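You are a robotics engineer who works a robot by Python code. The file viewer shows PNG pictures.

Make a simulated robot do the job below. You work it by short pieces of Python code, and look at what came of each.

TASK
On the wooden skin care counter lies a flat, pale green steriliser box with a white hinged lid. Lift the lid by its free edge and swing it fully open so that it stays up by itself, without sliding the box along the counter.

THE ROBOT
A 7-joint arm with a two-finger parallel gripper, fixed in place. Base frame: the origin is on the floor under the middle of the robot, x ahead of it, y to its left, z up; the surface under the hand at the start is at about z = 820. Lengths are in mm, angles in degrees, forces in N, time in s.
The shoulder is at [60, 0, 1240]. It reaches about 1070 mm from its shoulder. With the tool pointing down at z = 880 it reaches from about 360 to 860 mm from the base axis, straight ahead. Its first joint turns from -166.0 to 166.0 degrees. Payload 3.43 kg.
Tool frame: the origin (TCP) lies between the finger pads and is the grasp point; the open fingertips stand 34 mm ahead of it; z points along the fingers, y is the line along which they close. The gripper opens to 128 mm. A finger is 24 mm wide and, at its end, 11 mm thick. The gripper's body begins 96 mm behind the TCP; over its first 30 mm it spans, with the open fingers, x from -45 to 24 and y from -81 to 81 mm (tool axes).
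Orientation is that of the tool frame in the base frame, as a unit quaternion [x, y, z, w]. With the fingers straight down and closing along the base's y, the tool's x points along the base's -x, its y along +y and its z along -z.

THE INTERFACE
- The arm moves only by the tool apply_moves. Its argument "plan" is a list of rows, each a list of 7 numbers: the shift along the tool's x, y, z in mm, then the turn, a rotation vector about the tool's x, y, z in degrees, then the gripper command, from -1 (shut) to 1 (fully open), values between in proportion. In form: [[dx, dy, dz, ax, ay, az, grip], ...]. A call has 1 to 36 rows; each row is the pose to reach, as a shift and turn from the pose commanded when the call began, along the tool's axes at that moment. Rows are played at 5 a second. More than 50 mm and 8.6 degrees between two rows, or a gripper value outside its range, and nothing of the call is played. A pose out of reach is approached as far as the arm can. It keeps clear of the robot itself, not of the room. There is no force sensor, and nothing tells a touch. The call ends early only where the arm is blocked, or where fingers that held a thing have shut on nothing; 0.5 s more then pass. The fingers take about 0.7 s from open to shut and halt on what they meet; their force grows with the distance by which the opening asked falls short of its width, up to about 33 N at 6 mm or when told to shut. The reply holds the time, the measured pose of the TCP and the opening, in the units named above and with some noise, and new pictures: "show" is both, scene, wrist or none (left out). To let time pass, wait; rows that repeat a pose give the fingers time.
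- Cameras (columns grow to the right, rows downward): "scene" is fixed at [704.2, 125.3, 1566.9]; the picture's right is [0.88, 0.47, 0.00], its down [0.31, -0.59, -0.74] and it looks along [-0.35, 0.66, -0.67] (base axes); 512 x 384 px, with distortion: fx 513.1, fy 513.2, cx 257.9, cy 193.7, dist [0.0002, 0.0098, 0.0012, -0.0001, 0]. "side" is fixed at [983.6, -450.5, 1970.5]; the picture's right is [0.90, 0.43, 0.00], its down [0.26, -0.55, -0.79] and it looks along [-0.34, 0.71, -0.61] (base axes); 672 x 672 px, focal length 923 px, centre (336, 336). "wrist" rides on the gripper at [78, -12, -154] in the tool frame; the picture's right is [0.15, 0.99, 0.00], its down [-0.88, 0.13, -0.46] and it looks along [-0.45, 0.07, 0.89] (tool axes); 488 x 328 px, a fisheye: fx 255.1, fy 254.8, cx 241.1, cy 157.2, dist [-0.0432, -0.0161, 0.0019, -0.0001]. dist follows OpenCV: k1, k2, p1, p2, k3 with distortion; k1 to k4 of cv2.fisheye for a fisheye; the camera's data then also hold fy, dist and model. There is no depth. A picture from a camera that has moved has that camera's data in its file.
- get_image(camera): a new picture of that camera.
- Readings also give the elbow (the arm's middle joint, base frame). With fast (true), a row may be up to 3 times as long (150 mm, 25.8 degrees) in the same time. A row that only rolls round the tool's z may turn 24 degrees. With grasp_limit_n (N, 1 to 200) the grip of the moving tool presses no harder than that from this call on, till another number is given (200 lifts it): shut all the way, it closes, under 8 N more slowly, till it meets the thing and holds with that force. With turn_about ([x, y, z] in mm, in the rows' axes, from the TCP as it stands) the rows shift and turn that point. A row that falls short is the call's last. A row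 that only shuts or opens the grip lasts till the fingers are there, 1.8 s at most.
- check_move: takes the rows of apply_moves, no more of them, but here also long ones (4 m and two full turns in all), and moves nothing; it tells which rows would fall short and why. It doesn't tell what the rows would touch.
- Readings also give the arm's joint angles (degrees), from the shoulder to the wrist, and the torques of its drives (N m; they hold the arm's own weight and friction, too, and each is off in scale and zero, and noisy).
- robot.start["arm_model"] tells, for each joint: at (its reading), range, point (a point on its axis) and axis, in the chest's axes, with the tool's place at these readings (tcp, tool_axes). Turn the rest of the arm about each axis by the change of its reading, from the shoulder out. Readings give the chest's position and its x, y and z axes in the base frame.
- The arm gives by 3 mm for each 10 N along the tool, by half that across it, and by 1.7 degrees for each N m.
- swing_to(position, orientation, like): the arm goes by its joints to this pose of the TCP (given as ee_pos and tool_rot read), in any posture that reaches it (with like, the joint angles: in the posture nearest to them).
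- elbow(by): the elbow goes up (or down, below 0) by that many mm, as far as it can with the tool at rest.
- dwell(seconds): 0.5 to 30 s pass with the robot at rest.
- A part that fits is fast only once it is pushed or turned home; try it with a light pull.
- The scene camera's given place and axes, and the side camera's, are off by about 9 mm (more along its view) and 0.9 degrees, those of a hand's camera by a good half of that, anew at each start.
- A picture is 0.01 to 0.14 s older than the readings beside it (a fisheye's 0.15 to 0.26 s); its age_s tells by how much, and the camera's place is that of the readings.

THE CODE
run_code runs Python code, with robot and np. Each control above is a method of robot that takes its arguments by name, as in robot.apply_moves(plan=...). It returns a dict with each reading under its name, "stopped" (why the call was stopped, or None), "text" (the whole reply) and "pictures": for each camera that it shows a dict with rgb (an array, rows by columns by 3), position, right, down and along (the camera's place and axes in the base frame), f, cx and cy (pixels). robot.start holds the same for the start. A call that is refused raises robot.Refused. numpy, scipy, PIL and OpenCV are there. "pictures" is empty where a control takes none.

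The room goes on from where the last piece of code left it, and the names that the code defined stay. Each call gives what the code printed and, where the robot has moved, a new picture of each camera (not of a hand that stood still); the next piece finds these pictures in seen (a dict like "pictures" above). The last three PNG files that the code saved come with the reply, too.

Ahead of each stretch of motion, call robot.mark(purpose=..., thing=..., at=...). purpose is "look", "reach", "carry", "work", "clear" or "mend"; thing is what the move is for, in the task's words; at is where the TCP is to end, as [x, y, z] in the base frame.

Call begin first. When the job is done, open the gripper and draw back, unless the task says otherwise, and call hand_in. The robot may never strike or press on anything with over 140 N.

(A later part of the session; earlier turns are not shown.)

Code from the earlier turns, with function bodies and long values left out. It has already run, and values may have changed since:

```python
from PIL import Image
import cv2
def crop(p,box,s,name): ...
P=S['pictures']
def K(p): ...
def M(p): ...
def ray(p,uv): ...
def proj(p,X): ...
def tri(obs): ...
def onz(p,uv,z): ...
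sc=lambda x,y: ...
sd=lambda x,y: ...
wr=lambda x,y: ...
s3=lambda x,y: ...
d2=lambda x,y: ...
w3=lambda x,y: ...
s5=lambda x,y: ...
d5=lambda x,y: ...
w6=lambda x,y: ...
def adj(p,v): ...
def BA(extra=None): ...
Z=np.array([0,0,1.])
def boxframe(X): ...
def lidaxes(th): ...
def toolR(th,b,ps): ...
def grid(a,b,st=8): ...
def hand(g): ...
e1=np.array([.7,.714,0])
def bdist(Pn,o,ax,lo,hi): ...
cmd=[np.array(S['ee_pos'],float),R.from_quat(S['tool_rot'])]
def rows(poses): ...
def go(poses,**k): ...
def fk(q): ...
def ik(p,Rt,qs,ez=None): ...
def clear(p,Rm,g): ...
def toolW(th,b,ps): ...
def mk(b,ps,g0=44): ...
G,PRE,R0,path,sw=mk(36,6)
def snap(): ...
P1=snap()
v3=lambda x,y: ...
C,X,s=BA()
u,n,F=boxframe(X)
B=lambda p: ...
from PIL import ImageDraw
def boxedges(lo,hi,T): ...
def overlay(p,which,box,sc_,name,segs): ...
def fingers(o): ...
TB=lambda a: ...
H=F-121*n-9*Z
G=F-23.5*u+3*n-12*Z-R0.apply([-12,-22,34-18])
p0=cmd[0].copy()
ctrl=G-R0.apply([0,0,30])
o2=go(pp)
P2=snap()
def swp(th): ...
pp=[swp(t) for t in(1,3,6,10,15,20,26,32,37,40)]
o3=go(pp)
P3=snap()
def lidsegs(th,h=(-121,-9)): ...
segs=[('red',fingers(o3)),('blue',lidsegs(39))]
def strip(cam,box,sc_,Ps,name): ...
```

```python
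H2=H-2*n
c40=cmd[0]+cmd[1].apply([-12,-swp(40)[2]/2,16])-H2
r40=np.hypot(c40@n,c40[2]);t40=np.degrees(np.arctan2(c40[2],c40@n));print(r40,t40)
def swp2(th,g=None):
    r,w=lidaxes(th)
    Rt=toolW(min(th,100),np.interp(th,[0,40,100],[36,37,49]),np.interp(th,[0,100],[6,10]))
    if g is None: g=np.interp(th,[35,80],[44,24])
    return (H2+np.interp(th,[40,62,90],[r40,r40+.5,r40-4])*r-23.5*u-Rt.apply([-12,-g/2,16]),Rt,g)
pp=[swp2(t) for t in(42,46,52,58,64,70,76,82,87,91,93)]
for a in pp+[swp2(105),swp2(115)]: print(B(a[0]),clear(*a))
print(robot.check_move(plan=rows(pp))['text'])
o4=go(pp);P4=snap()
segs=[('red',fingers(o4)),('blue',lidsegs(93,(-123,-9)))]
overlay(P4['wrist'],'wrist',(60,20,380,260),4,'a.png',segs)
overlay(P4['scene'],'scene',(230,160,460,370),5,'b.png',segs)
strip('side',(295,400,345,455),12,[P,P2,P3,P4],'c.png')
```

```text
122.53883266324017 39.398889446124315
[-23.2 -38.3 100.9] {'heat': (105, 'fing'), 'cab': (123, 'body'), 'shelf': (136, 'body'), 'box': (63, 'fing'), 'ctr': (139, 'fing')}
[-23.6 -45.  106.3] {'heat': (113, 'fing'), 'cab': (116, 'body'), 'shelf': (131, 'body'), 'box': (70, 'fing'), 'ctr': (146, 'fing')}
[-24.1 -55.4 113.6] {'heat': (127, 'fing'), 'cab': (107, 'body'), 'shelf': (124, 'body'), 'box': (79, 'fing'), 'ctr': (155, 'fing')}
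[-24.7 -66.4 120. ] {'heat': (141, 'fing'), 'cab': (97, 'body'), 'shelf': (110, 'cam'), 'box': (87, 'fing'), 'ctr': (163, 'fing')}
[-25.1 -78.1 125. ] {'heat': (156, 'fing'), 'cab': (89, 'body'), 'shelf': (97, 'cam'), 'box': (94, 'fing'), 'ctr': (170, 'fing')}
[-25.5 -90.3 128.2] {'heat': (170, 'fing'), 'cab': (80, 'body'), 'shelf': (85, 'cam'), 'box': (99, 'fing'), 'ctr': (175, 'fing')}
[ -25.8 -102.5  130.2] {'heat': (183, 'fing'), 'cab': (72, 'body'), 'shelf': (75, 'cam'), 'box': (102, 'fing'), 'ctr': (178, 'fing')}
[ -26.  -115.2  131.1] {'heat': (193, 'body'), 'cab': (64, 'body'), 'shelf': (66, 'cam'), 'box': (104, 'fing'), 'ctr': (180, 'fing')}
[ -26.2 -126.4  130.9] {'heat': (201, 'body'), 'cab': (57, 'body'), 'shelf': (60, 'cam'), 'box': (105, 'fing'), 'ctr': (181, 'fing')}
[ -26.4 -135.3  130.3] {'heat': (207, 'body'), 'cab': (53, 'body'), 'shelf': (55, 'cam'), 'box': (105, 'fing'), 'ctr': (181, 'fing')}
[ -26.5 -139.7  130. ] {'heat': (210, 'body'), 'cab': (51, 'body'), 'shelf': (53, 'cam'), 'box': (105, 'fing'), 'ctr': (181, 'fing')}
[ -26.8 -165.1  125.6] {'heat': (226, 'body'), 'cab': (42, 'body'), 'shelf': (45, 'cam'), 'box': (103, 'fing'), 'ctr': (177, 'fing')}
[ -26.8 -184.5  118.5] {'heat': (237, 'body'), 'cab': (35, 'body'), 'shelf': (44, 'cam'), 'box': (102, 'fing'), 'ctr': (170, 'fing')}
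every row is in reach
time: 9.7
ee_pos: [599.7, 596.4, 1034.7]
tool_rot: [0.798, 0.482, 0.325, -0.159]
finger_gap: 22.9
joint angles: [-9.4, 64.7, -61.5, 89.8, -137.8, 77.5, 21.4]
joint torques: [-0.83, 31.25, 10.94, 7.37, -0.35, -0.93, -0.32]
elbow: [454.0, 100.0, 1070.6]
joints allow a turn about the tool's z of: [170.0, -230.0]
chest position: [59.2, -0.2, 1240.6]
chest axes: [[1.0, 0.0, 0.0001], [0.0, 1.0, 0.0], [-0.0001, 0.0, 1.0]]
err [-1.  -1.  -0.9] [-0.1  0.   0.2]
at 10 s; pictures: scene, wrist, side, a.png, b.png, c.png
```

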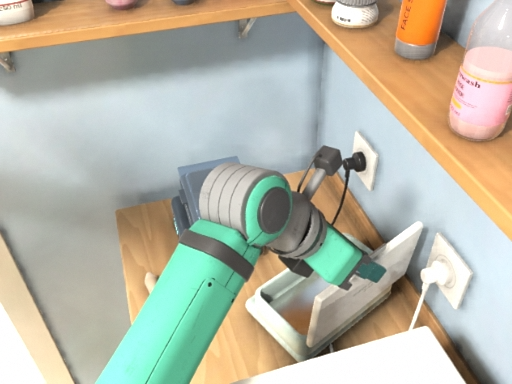

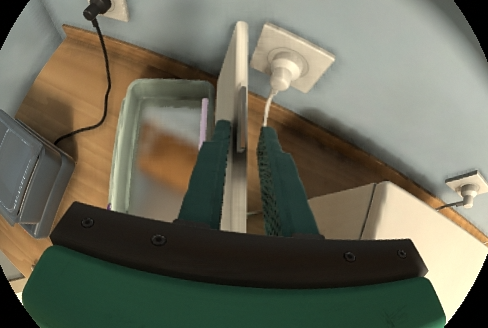

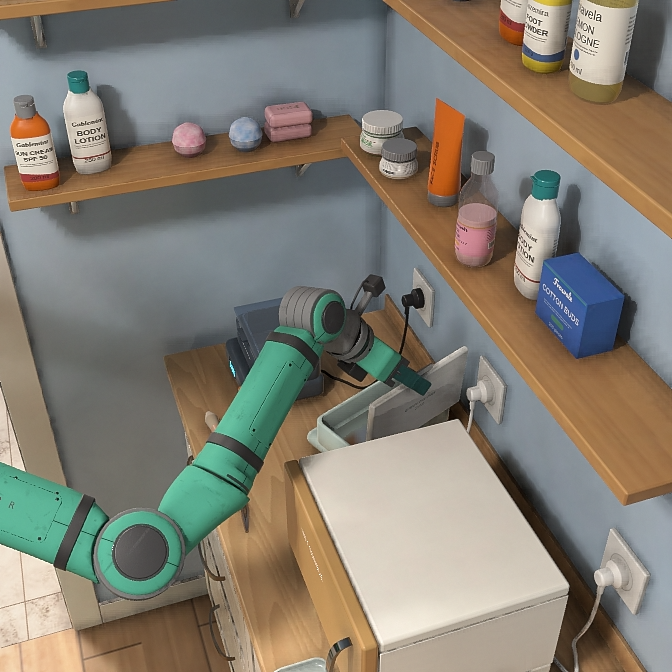

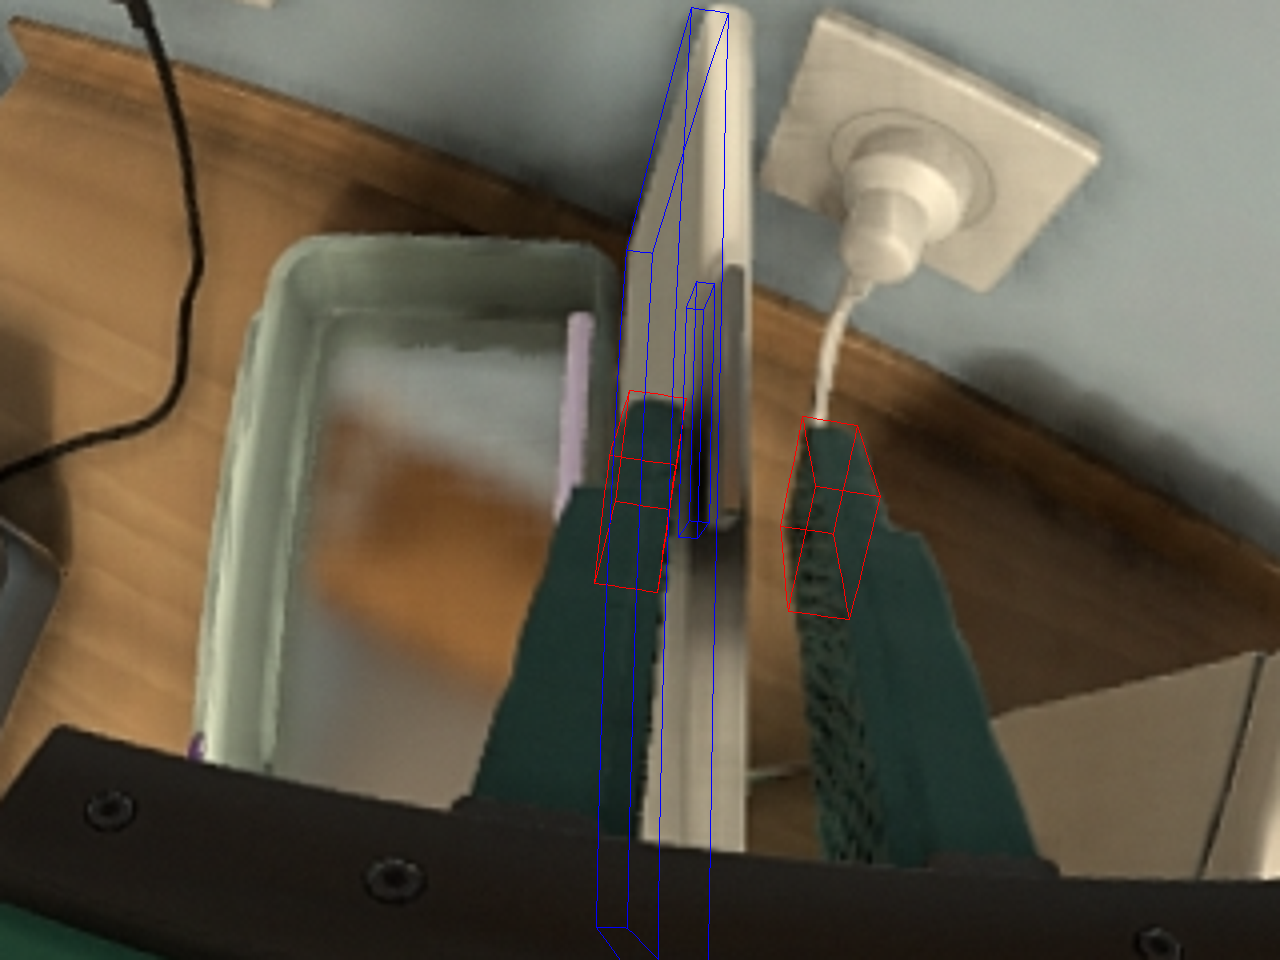

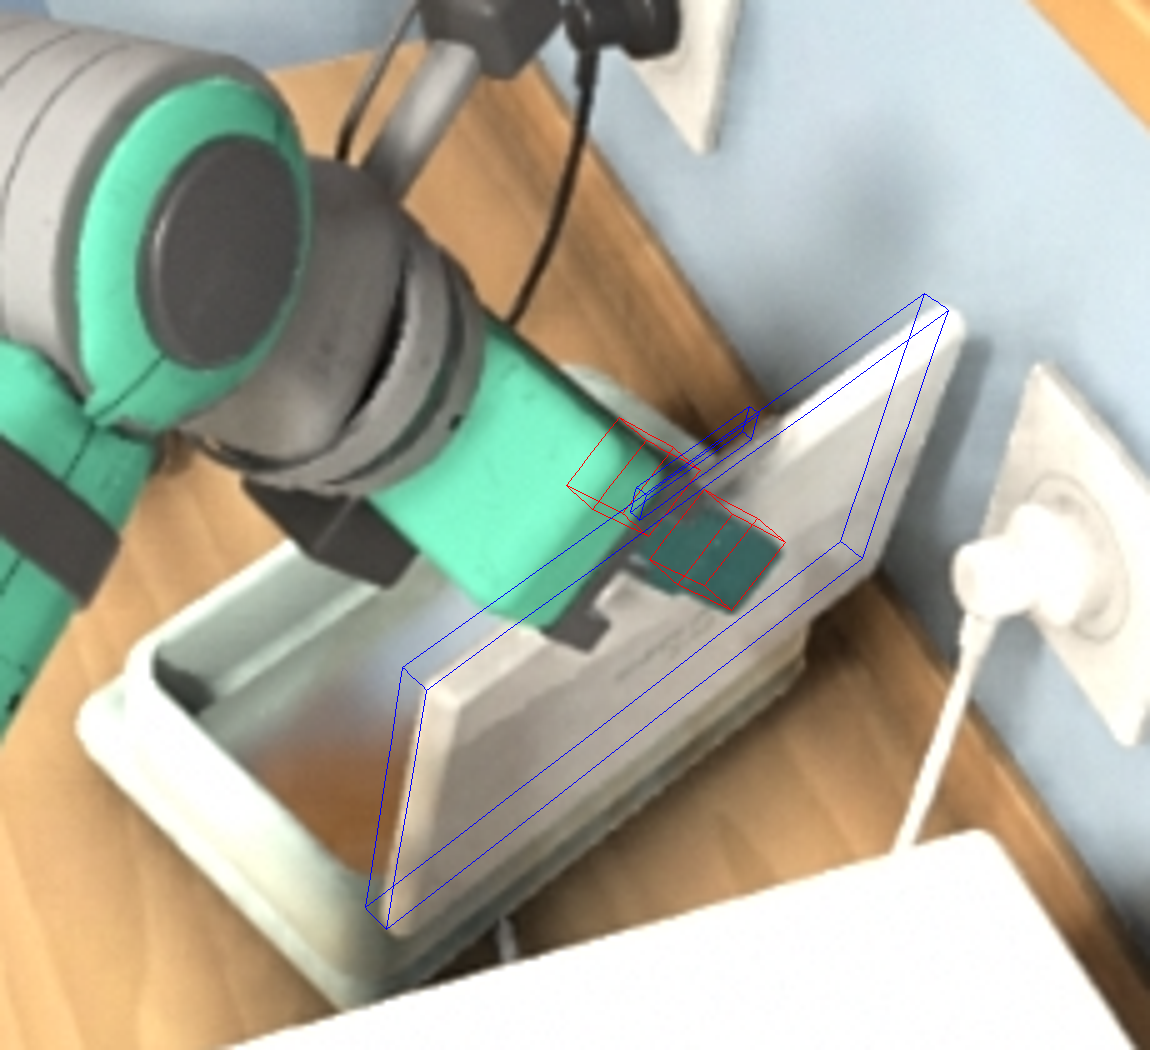

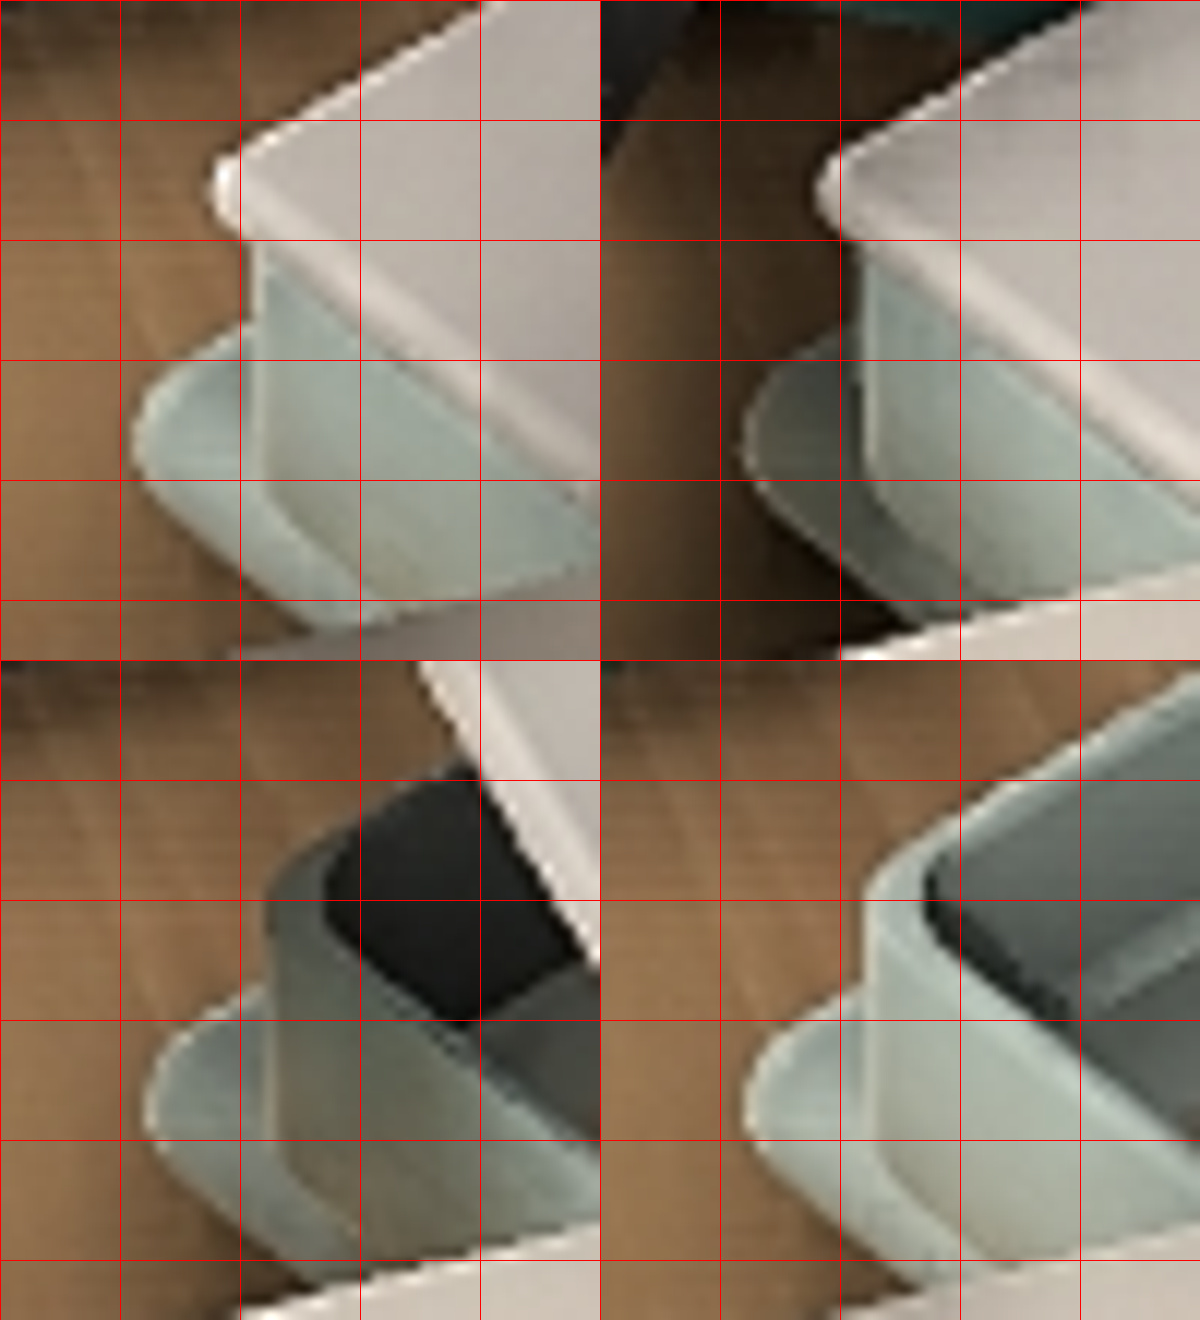

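```python
def shift(a,b,box):
    A,Bb=[cv2.GaussianBlur(p['rgb'][box[1]:box[3],box[0]:box[2]].astype(np.float32)[:,:,2],(0,0),.8) for p in(a,b)]
    return cv2.findTransformECC(A,Bb,np.eye(2,3,dtype=np.float32),cv2.MOTION_TRANSLATION,(3,100,1e-6),None,1)[1][:,2]
def report(o,Pn,Pp,th):
    print('box shift px',shift(P4['side'],Pn['side'],(298,412,335,450)),shift(P4['scene'],Pn['scene'],(245,305,290,360)))
    segs=[('red',fingers(o)),('blue',lidsegs(th,(-124.5,-10)))]
    overlay(Pn['wrist'],'wrist',(60,10,380,250),4,'a.png',segs)
    overlay(Pn['scene'],'scene',(230,160,460,370),5,'b.png',segs)
    strip('wrist',(200,70,300,200),5,[Pp,Pn],'c.png')
o5=go([swp2(t) for t in(94.5,96.5,98)]);P5=snap();report(o5,P5,P4,101)
```

```text
time: 10.7
ee_pos: [611.0, 592.2, 1032.8]
tool_rot: [0.813, 0.461, 0.314, -0.165]
finger_gap: 22.9
joint angles: [-9.5, 64.8, -60.5, 88.3, -137.2, 78.0, 23.0]
joint torques: [-1.16, 29.7, 10.8, 7.22, -0.36, -0.94, -0.28]
elbow: [450.4, 101.1, 1074.5]
joints allow a turn about the tool's z of: [170.0, -220.0]
chest position: [59.2, -0.1, 1240.6]
chest axes: [[1.0, 0.0, 0.0], [0.0, 1.0, -0.0001], [0.0, 0.0001, 1.0]]
err [ 0.3 -0.7 -1.4] [0.1 0.2 0.2]
box shift px [ 0. -0.] [0.5 0.5]
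at 11 s; pictures: scene, wrist, side, a.png, b.png, c.png
```

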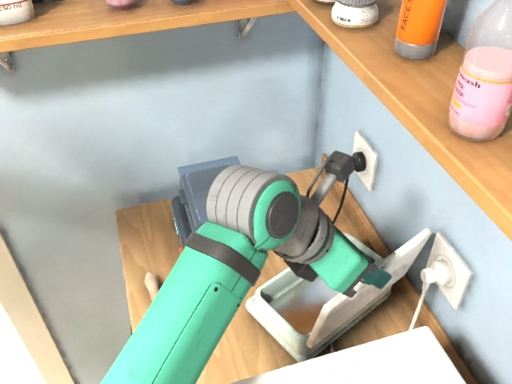

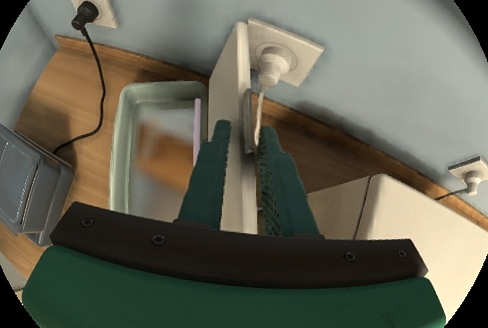

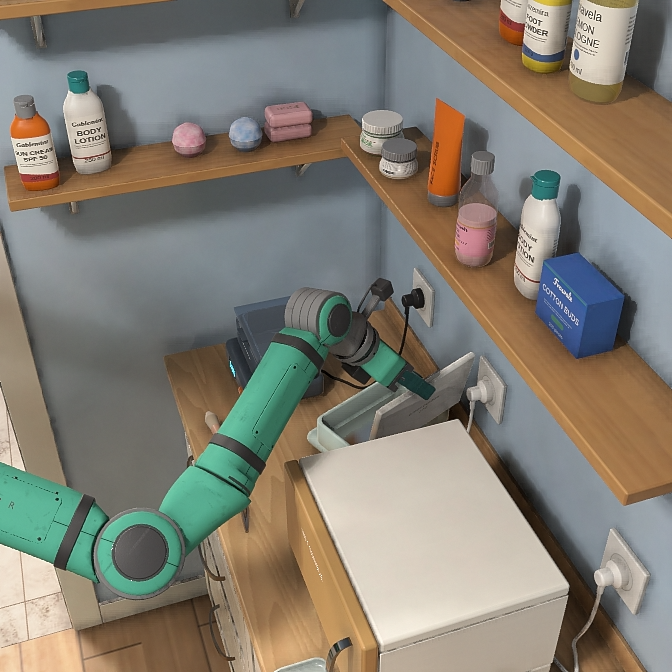

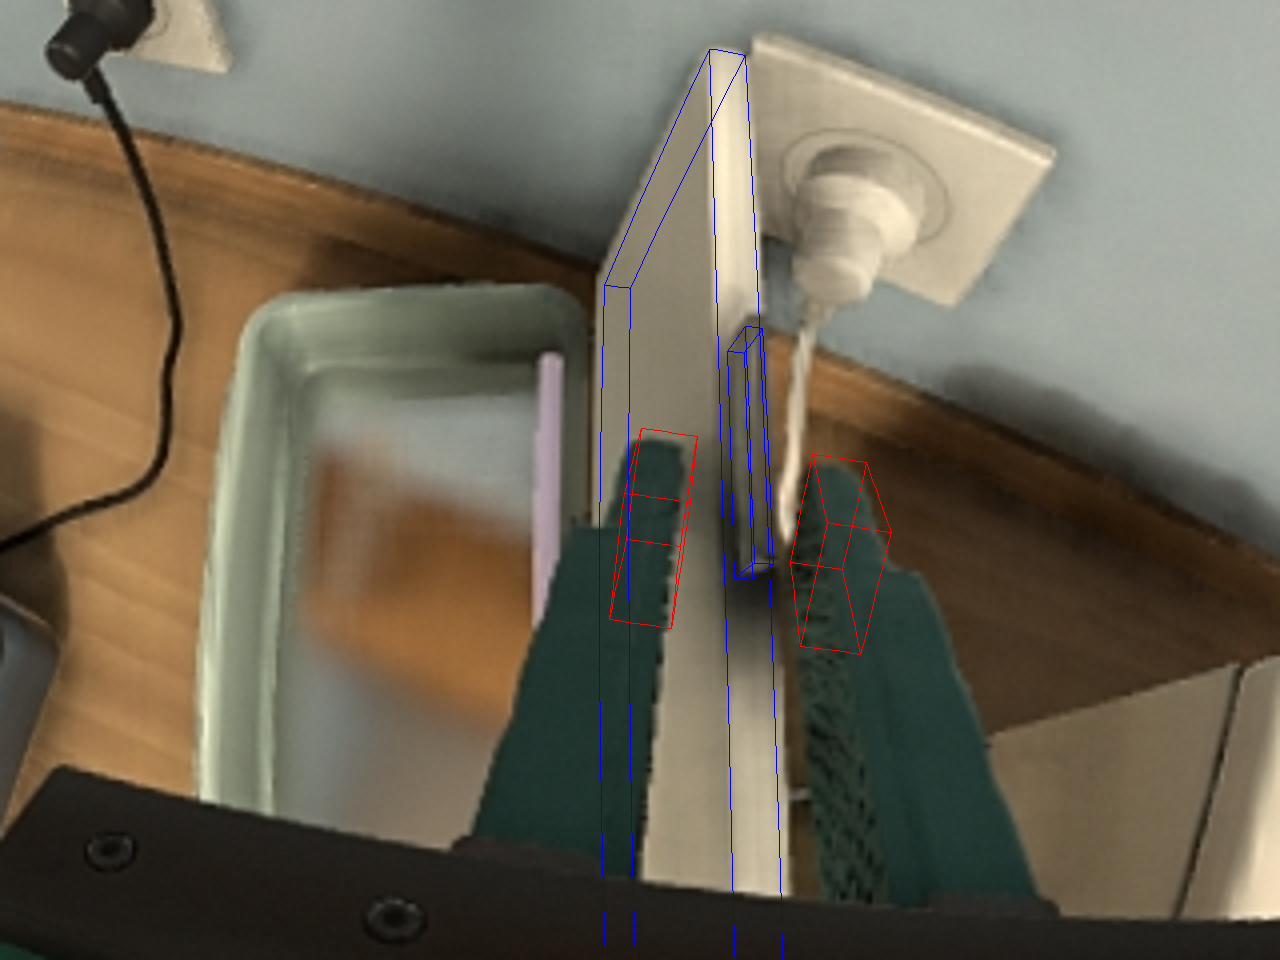

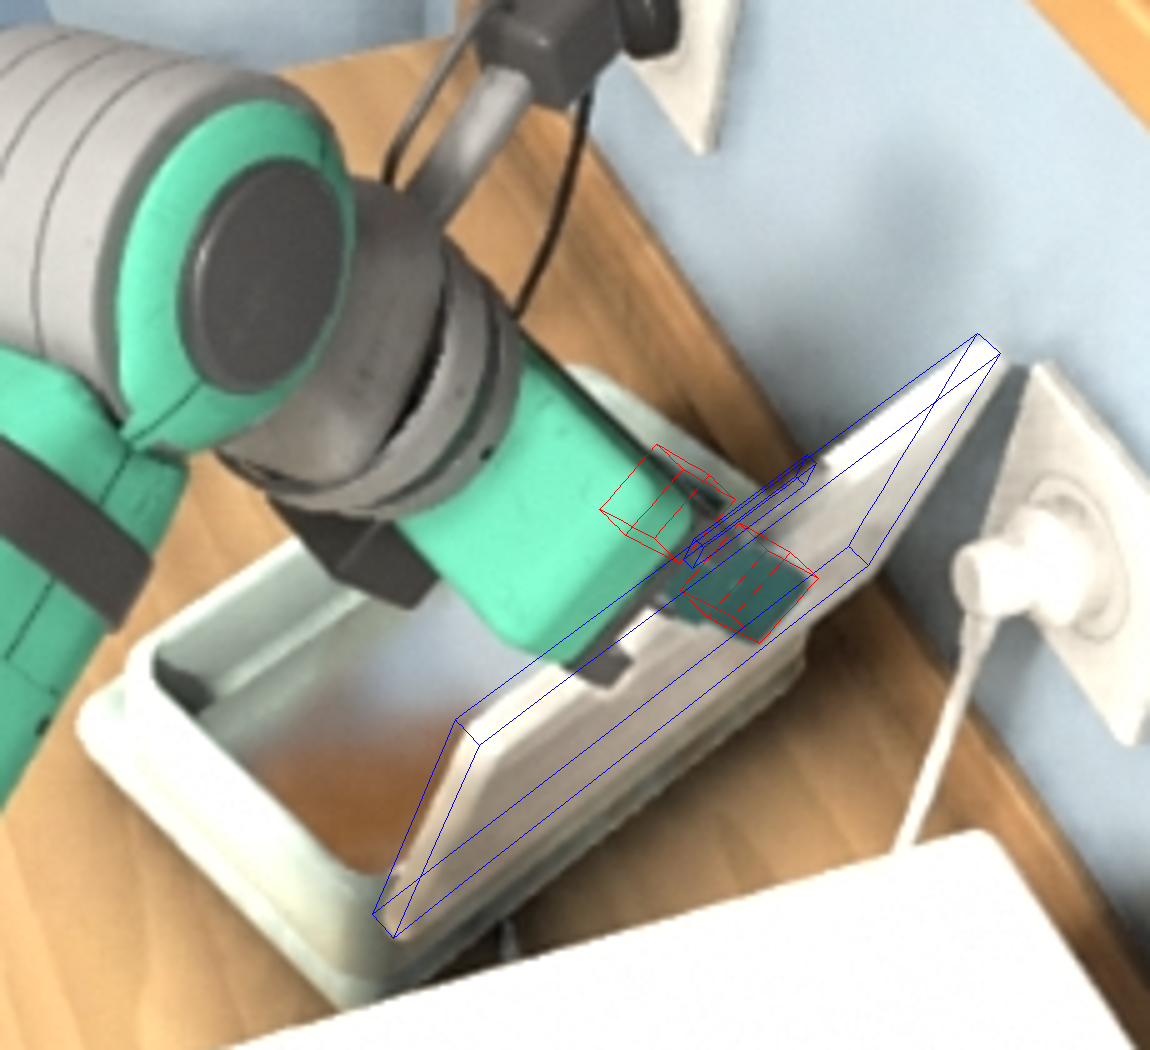

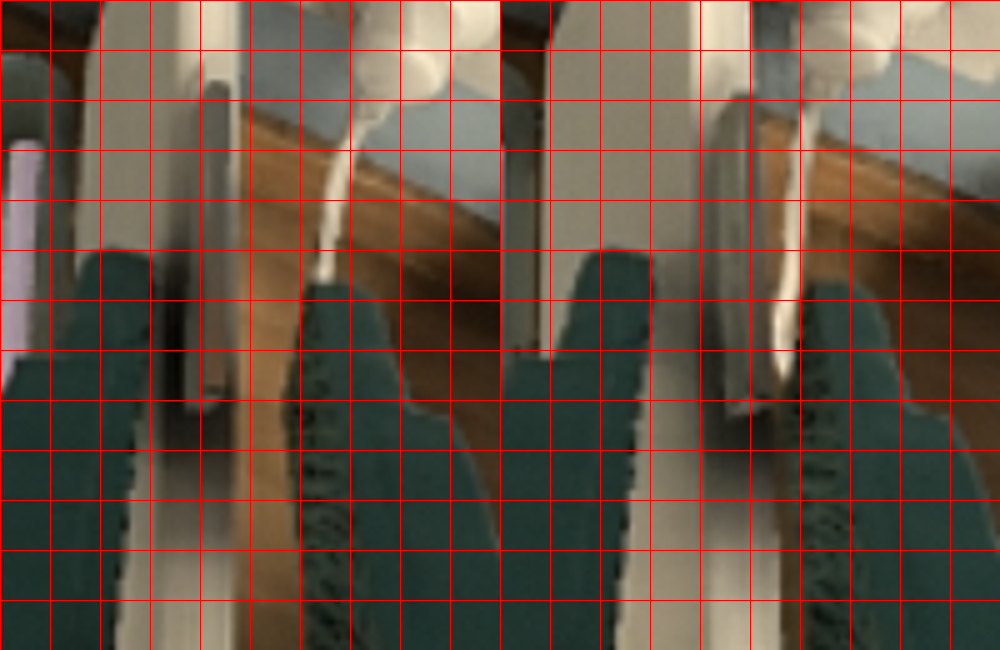

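```python
P5b=snap();strip('wrist',(215,100,285,200),9,[P5,P5b],'a.png');strip('side',(440,335,490,395),10,[P4,P5,P5b],'b.png')
```

```text
at 11 s; pictures: a.png, b.png
```

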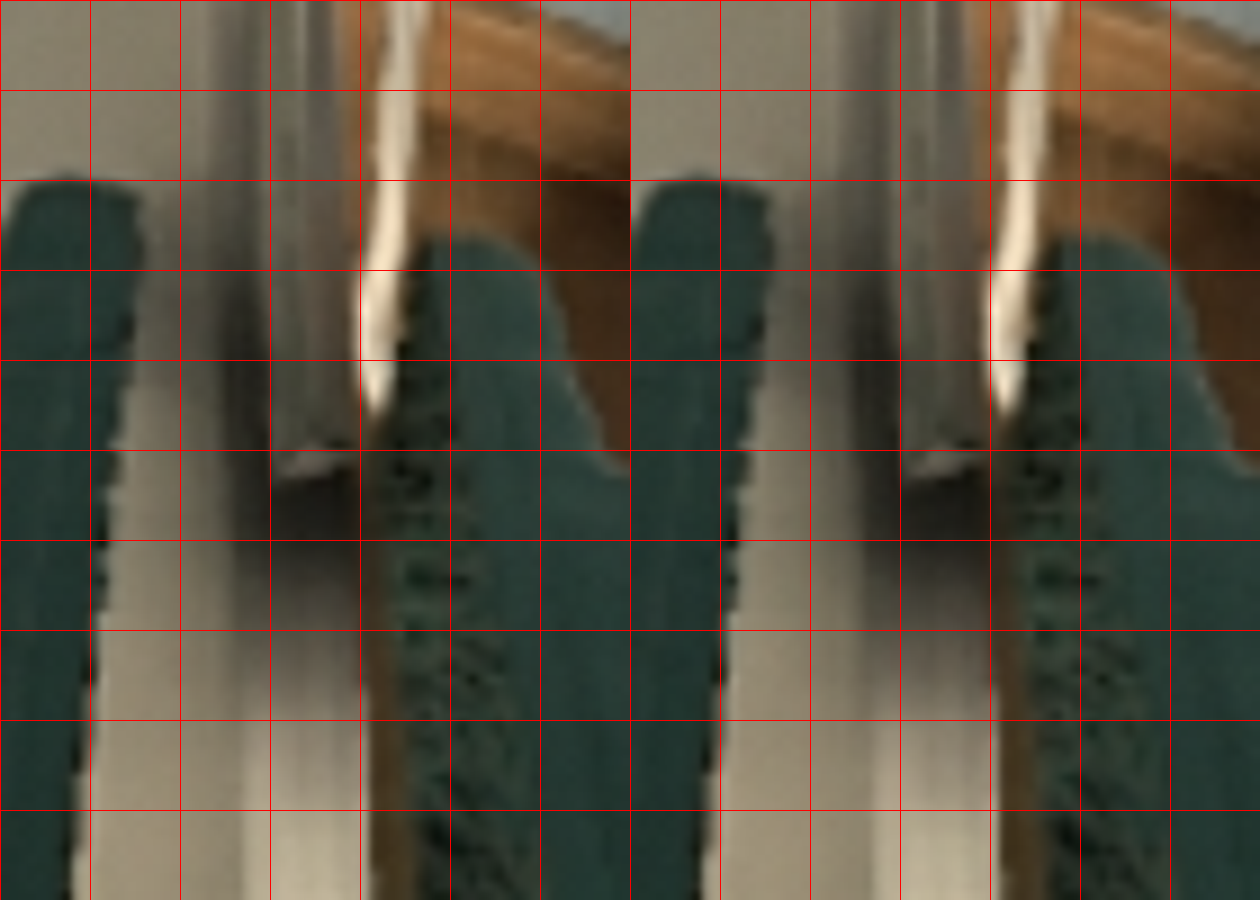

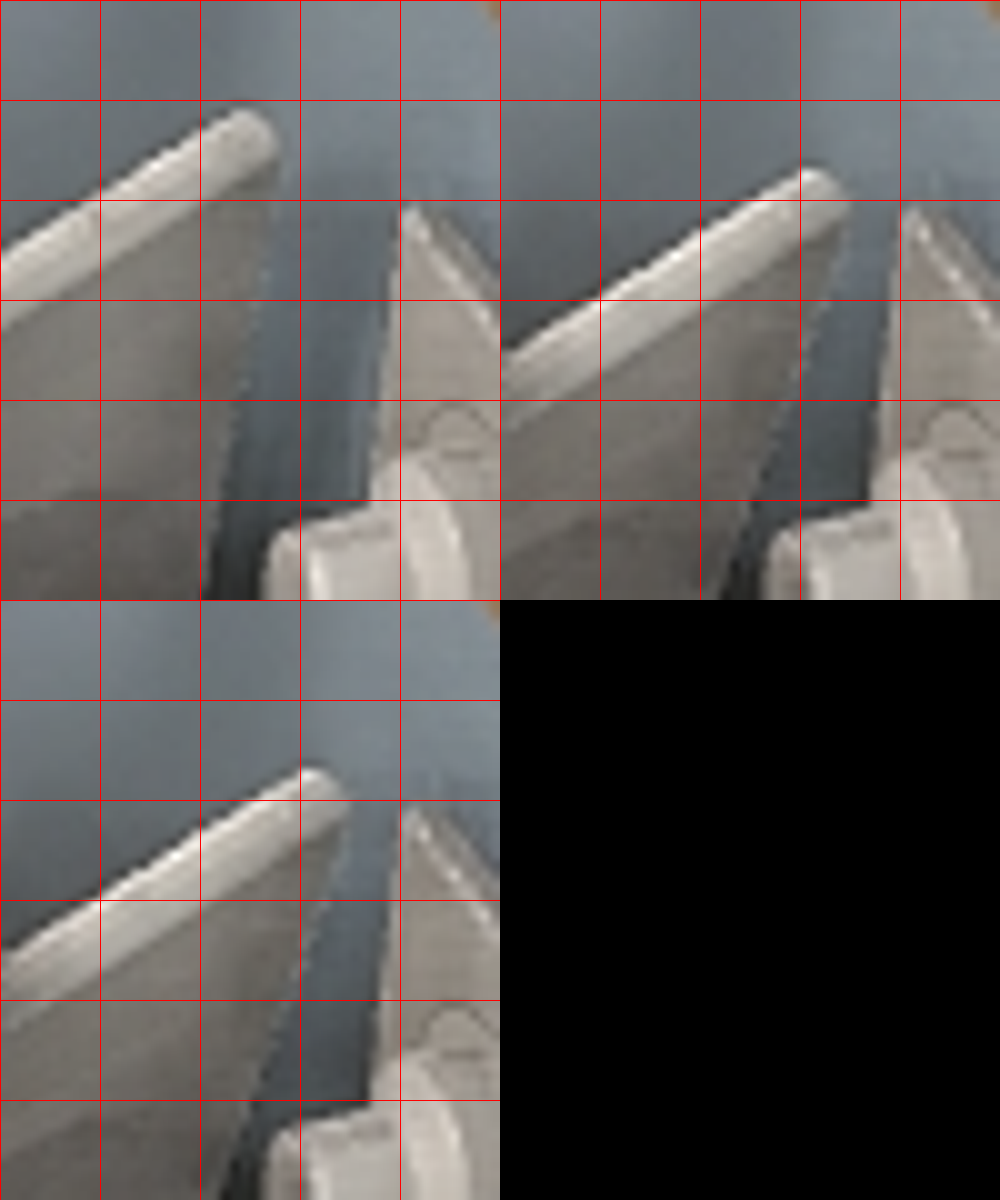

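```python
p0,Rc=cmd[0].copy(),cmd[1]
pp=[(p0+Rc.apply([0,dy,0]),Rc,g) for dy,g in((.5,28),(2,33),(4,39),(6.5,45),(9,52))]
print(clear(*pp[-1]))
o6=go(pp);P6=snap();report(o6,P6,P5b,102);strip('side',(440,335,490,395),10,[P5b,P6],'c.png')
```

```text
{'heat': (222, 'fing'), 'cab': (46, 'body'), 'shelf': (47, 'cam'), 'box': (104, 'fing'), 'ctr': (180, 'fing')}
time: 12.2
ee_pos: [618.7, 587.4, 1033.0]
tool_rot: [0.813, 0.461, 0.314, -0.164]
finger_gap: 52.2
joint angles: [-9.0, 64.9, -60.4, 87.8, -136.7, 77.6, 22.1]
joint torques: [-1.48, 31.08, 11.16, 7.06, -0.23, -0.86, -0.36]
elbow: [453.3, 97.6, 1073.8]
joints allow a turn about the tool's z of: [170.0, -220.0]
chest position: [59.3, -0.1, 1240.6]
chest axes: [[1.0, 0.0, 0.0], [0.0, 1.0, -0.0001], [0.0, 0.0001, 1.0]]
err [ 0.4 -0.8 -1.5] [-0.   0.1  0.2]
box shift px [-0.  0.] [0.5 0.5]
at 12 s; pictures: scene, wrist, side, a.png, b.png, c.png
```

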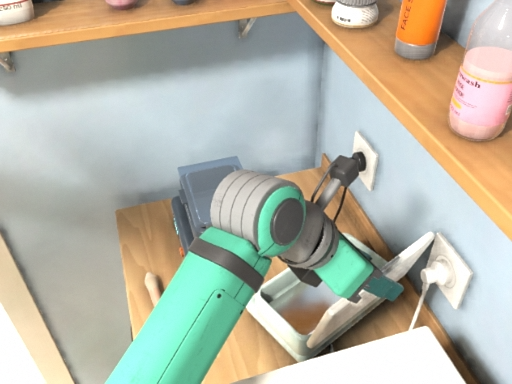

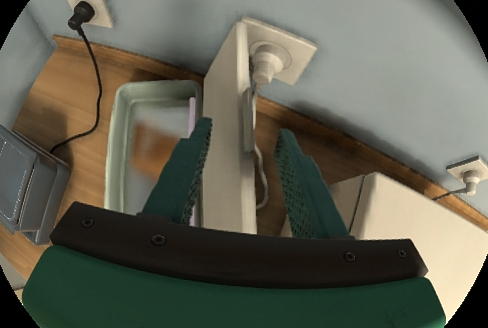

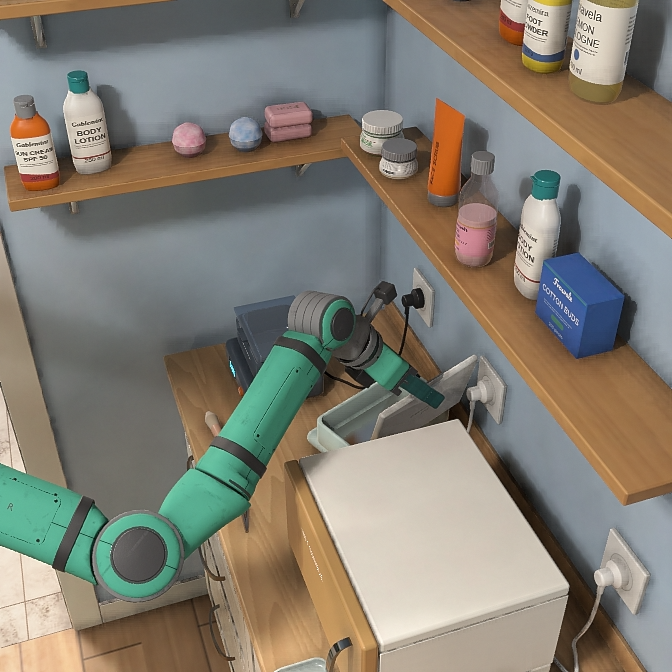

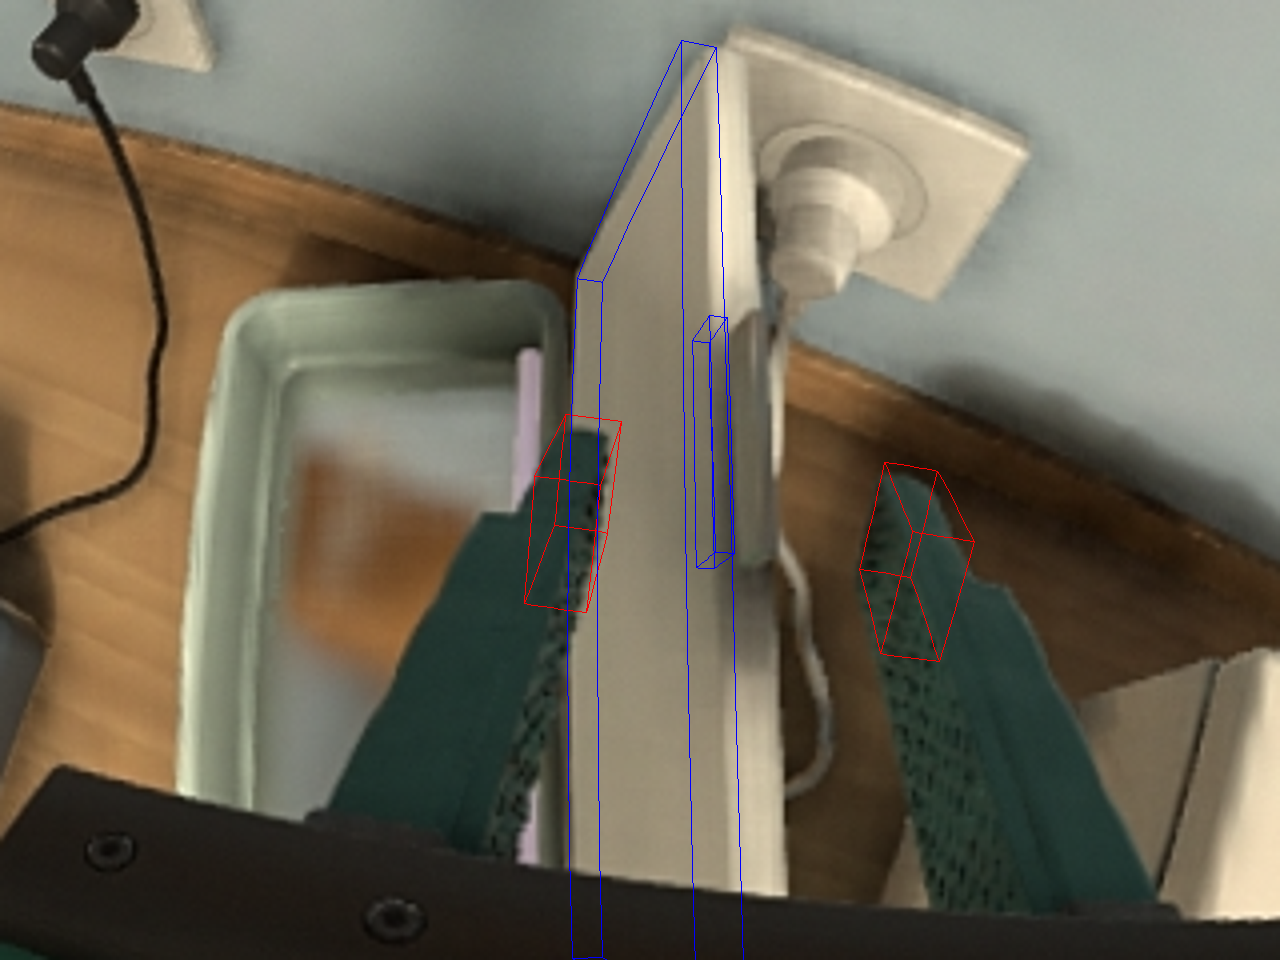

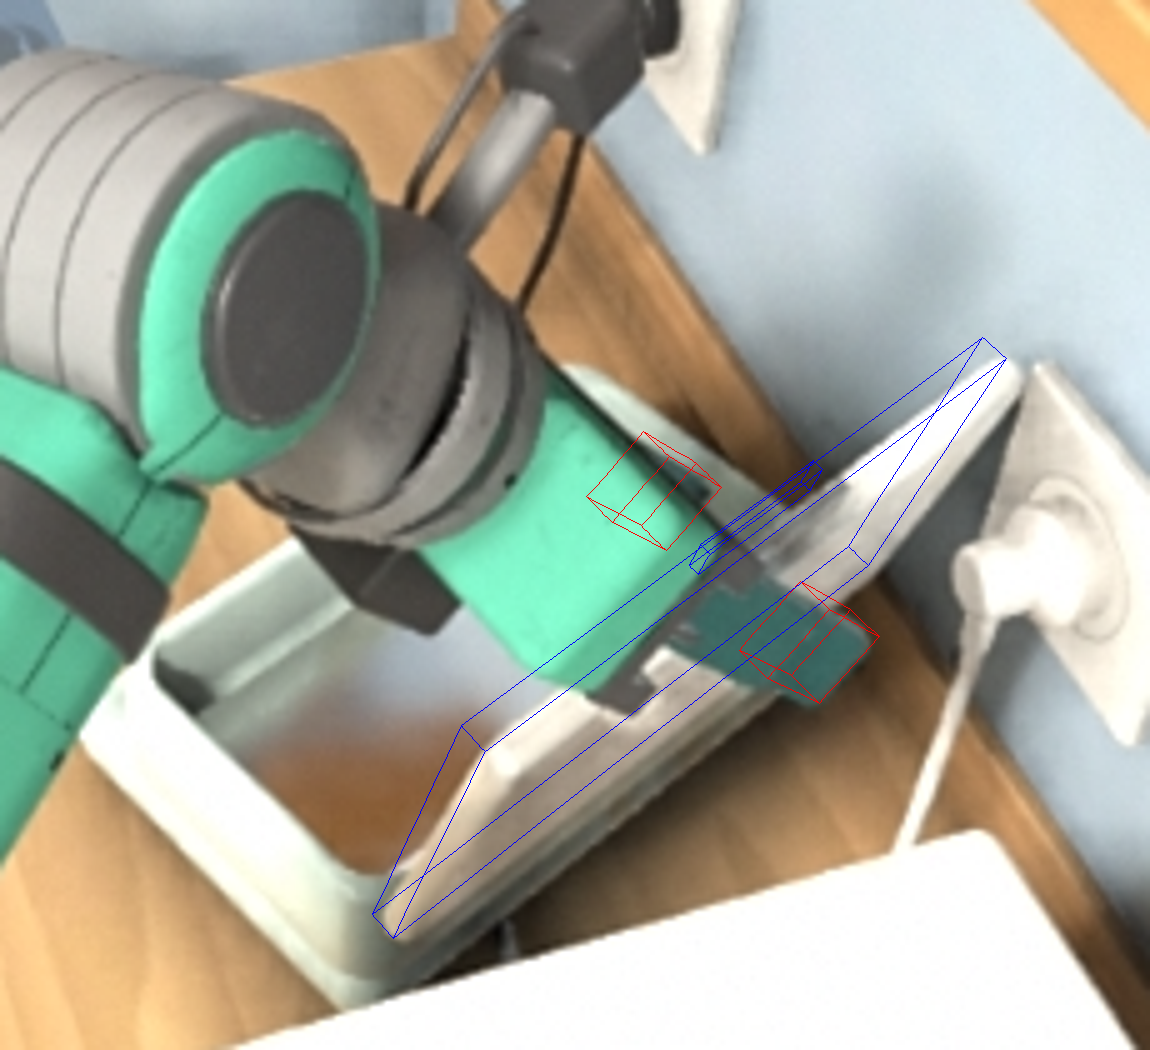

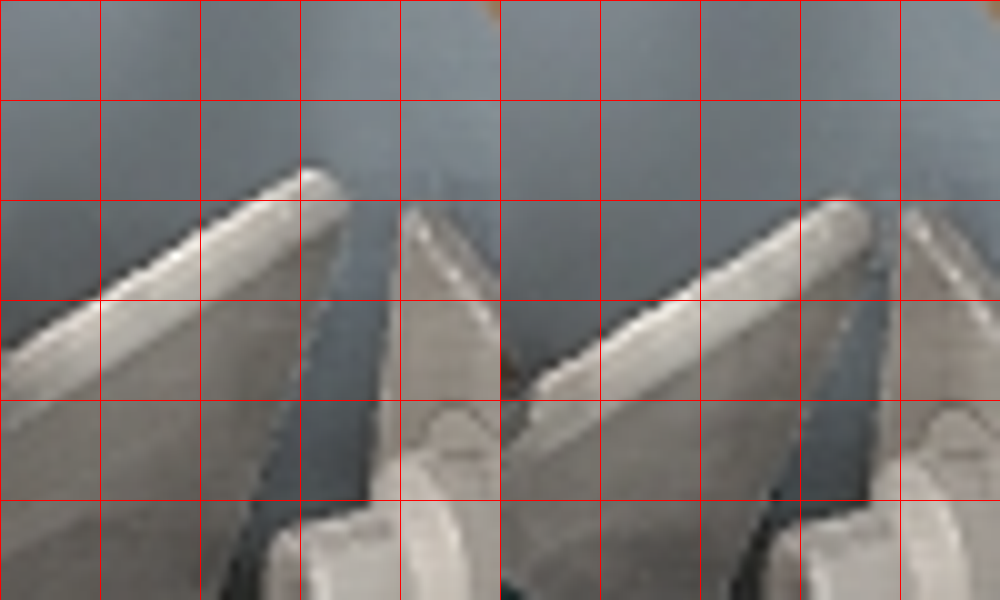

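```python
p0,Rc=cmd[0].copy(),cmd[1]
ctrl=p0-Rc.apply([0,0,75])+Rc.apply([0,8,0]);END=p0-Rc.apply([0,0,110])-55*e1+15*n
pp=[((1-e)**2*p0+2*e*(1-e)*ctrl+e*e*END,Rc,g) for e,g in((.06,60),(.18,72),(.36,88),(.57,104),(.78,120),(.93,128),(1,128))]
cl=[clear(*a) for a in pp]
for a,c in zip(pp,cl): print(a[0],c)
ck=robot.check_move(plan=rows(pp))['text'];print(ck)
if 'every row' in ck and min(v[0] for c in cl for v in c.values())>30:
    robot.mark(purpose='clear',thing="steriliser's lid",at=[float(a) for a in END])
    o7=go(pp);P7=snap()
    strip('side',(440,335,490,395),10,[P6,P7],'a.png');strip('scene',(230,210,460,375),3,[P,P7],'b.png');crop(P7['wrist'],(0,0,488,328),3,'c.png')
```

```text
[ 615.8  582.7 1041.1] {'heat': (220, 'fing'), 'cab': (51, 'fing'), 'shelf': (46, 'cam'), 'box': (111, 'fing'), 'ctr': (187, 'fing')}
[ 609.5  571.6 1053.8] {'heat': (218, 'fing'), 'cab': (44, 'fing'), 'shelf': (47, 'cam'), 'box': (123, 'fing'), 'ctr': (199, 'fing')}
[ 597.2  554.8 1071.2] {'heat': (215, 'fing'), 'cab': (36, 'fing'), 'shelf': (58, 'cam'), 'box': (141, 'fing'), 'ctr': (216, 'fing')}
[ 578.7  535.  1088.9] {'heat': (214, 'fing'), 'cab': (37, 'fing'), 'shelf': (83, 'cam'), 'box': (158, 'fing'), 'ctr': (234, 'fing')}
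[ 555.6  515.  1104. ] {'heat': (214, 'fing'), 'cab': (46, 'fing'), 'shelf': (114, 'cam'), 'box': (173, 'fing'), 'ctr': (249, 'fing')}
[ 536.4  500.5 1113.2] {'heat': (213, 'fing'), 'cab': (54, 'fing'), 'shelf': (137, 'cam'), 'box': (182, 'fing'), 'ctr': (258, 'fing')}
[ 526.6  493.6 1117. ] {'heat': (214, 'fing'), 'cab': (58, 'fing'), 'shelf': (149, 'cam'), 'box': (187, 'fing'), 'ctr': (262, 'fing')}
every row is in reach
time: 14.0
ee_pos: [528.6, 491.9, 1116.6]
tool_rot: [0.815, 0.461, 0.313, -0.161]
finger_gap: 128.0
joint angles: [-0.4, 65.9, -58.5, 113.0, -131.6, 94.4, 32.5]
joint torques: [-1.88, 26.88, 11.16, 4.29, -0.41, -0.66, -0.32]
elbow: [465.9, 39.4, 1080.6]
joints allow a turn about the tool's z of: [170.0, -230.0]
chest position: [59.2, -0.2, 1240.6]
chest axes: [[1.0, 0.0, 0.0001], [0.0, 1.0, 0.0], [-0.0001, 0.0, 1.0]]
err [ 2.  -1.7 -0.4] [-0.3 -0.2  0.2]
at 14 s; pictures: scene, wrist, side, a.png, b.png, c.png
```

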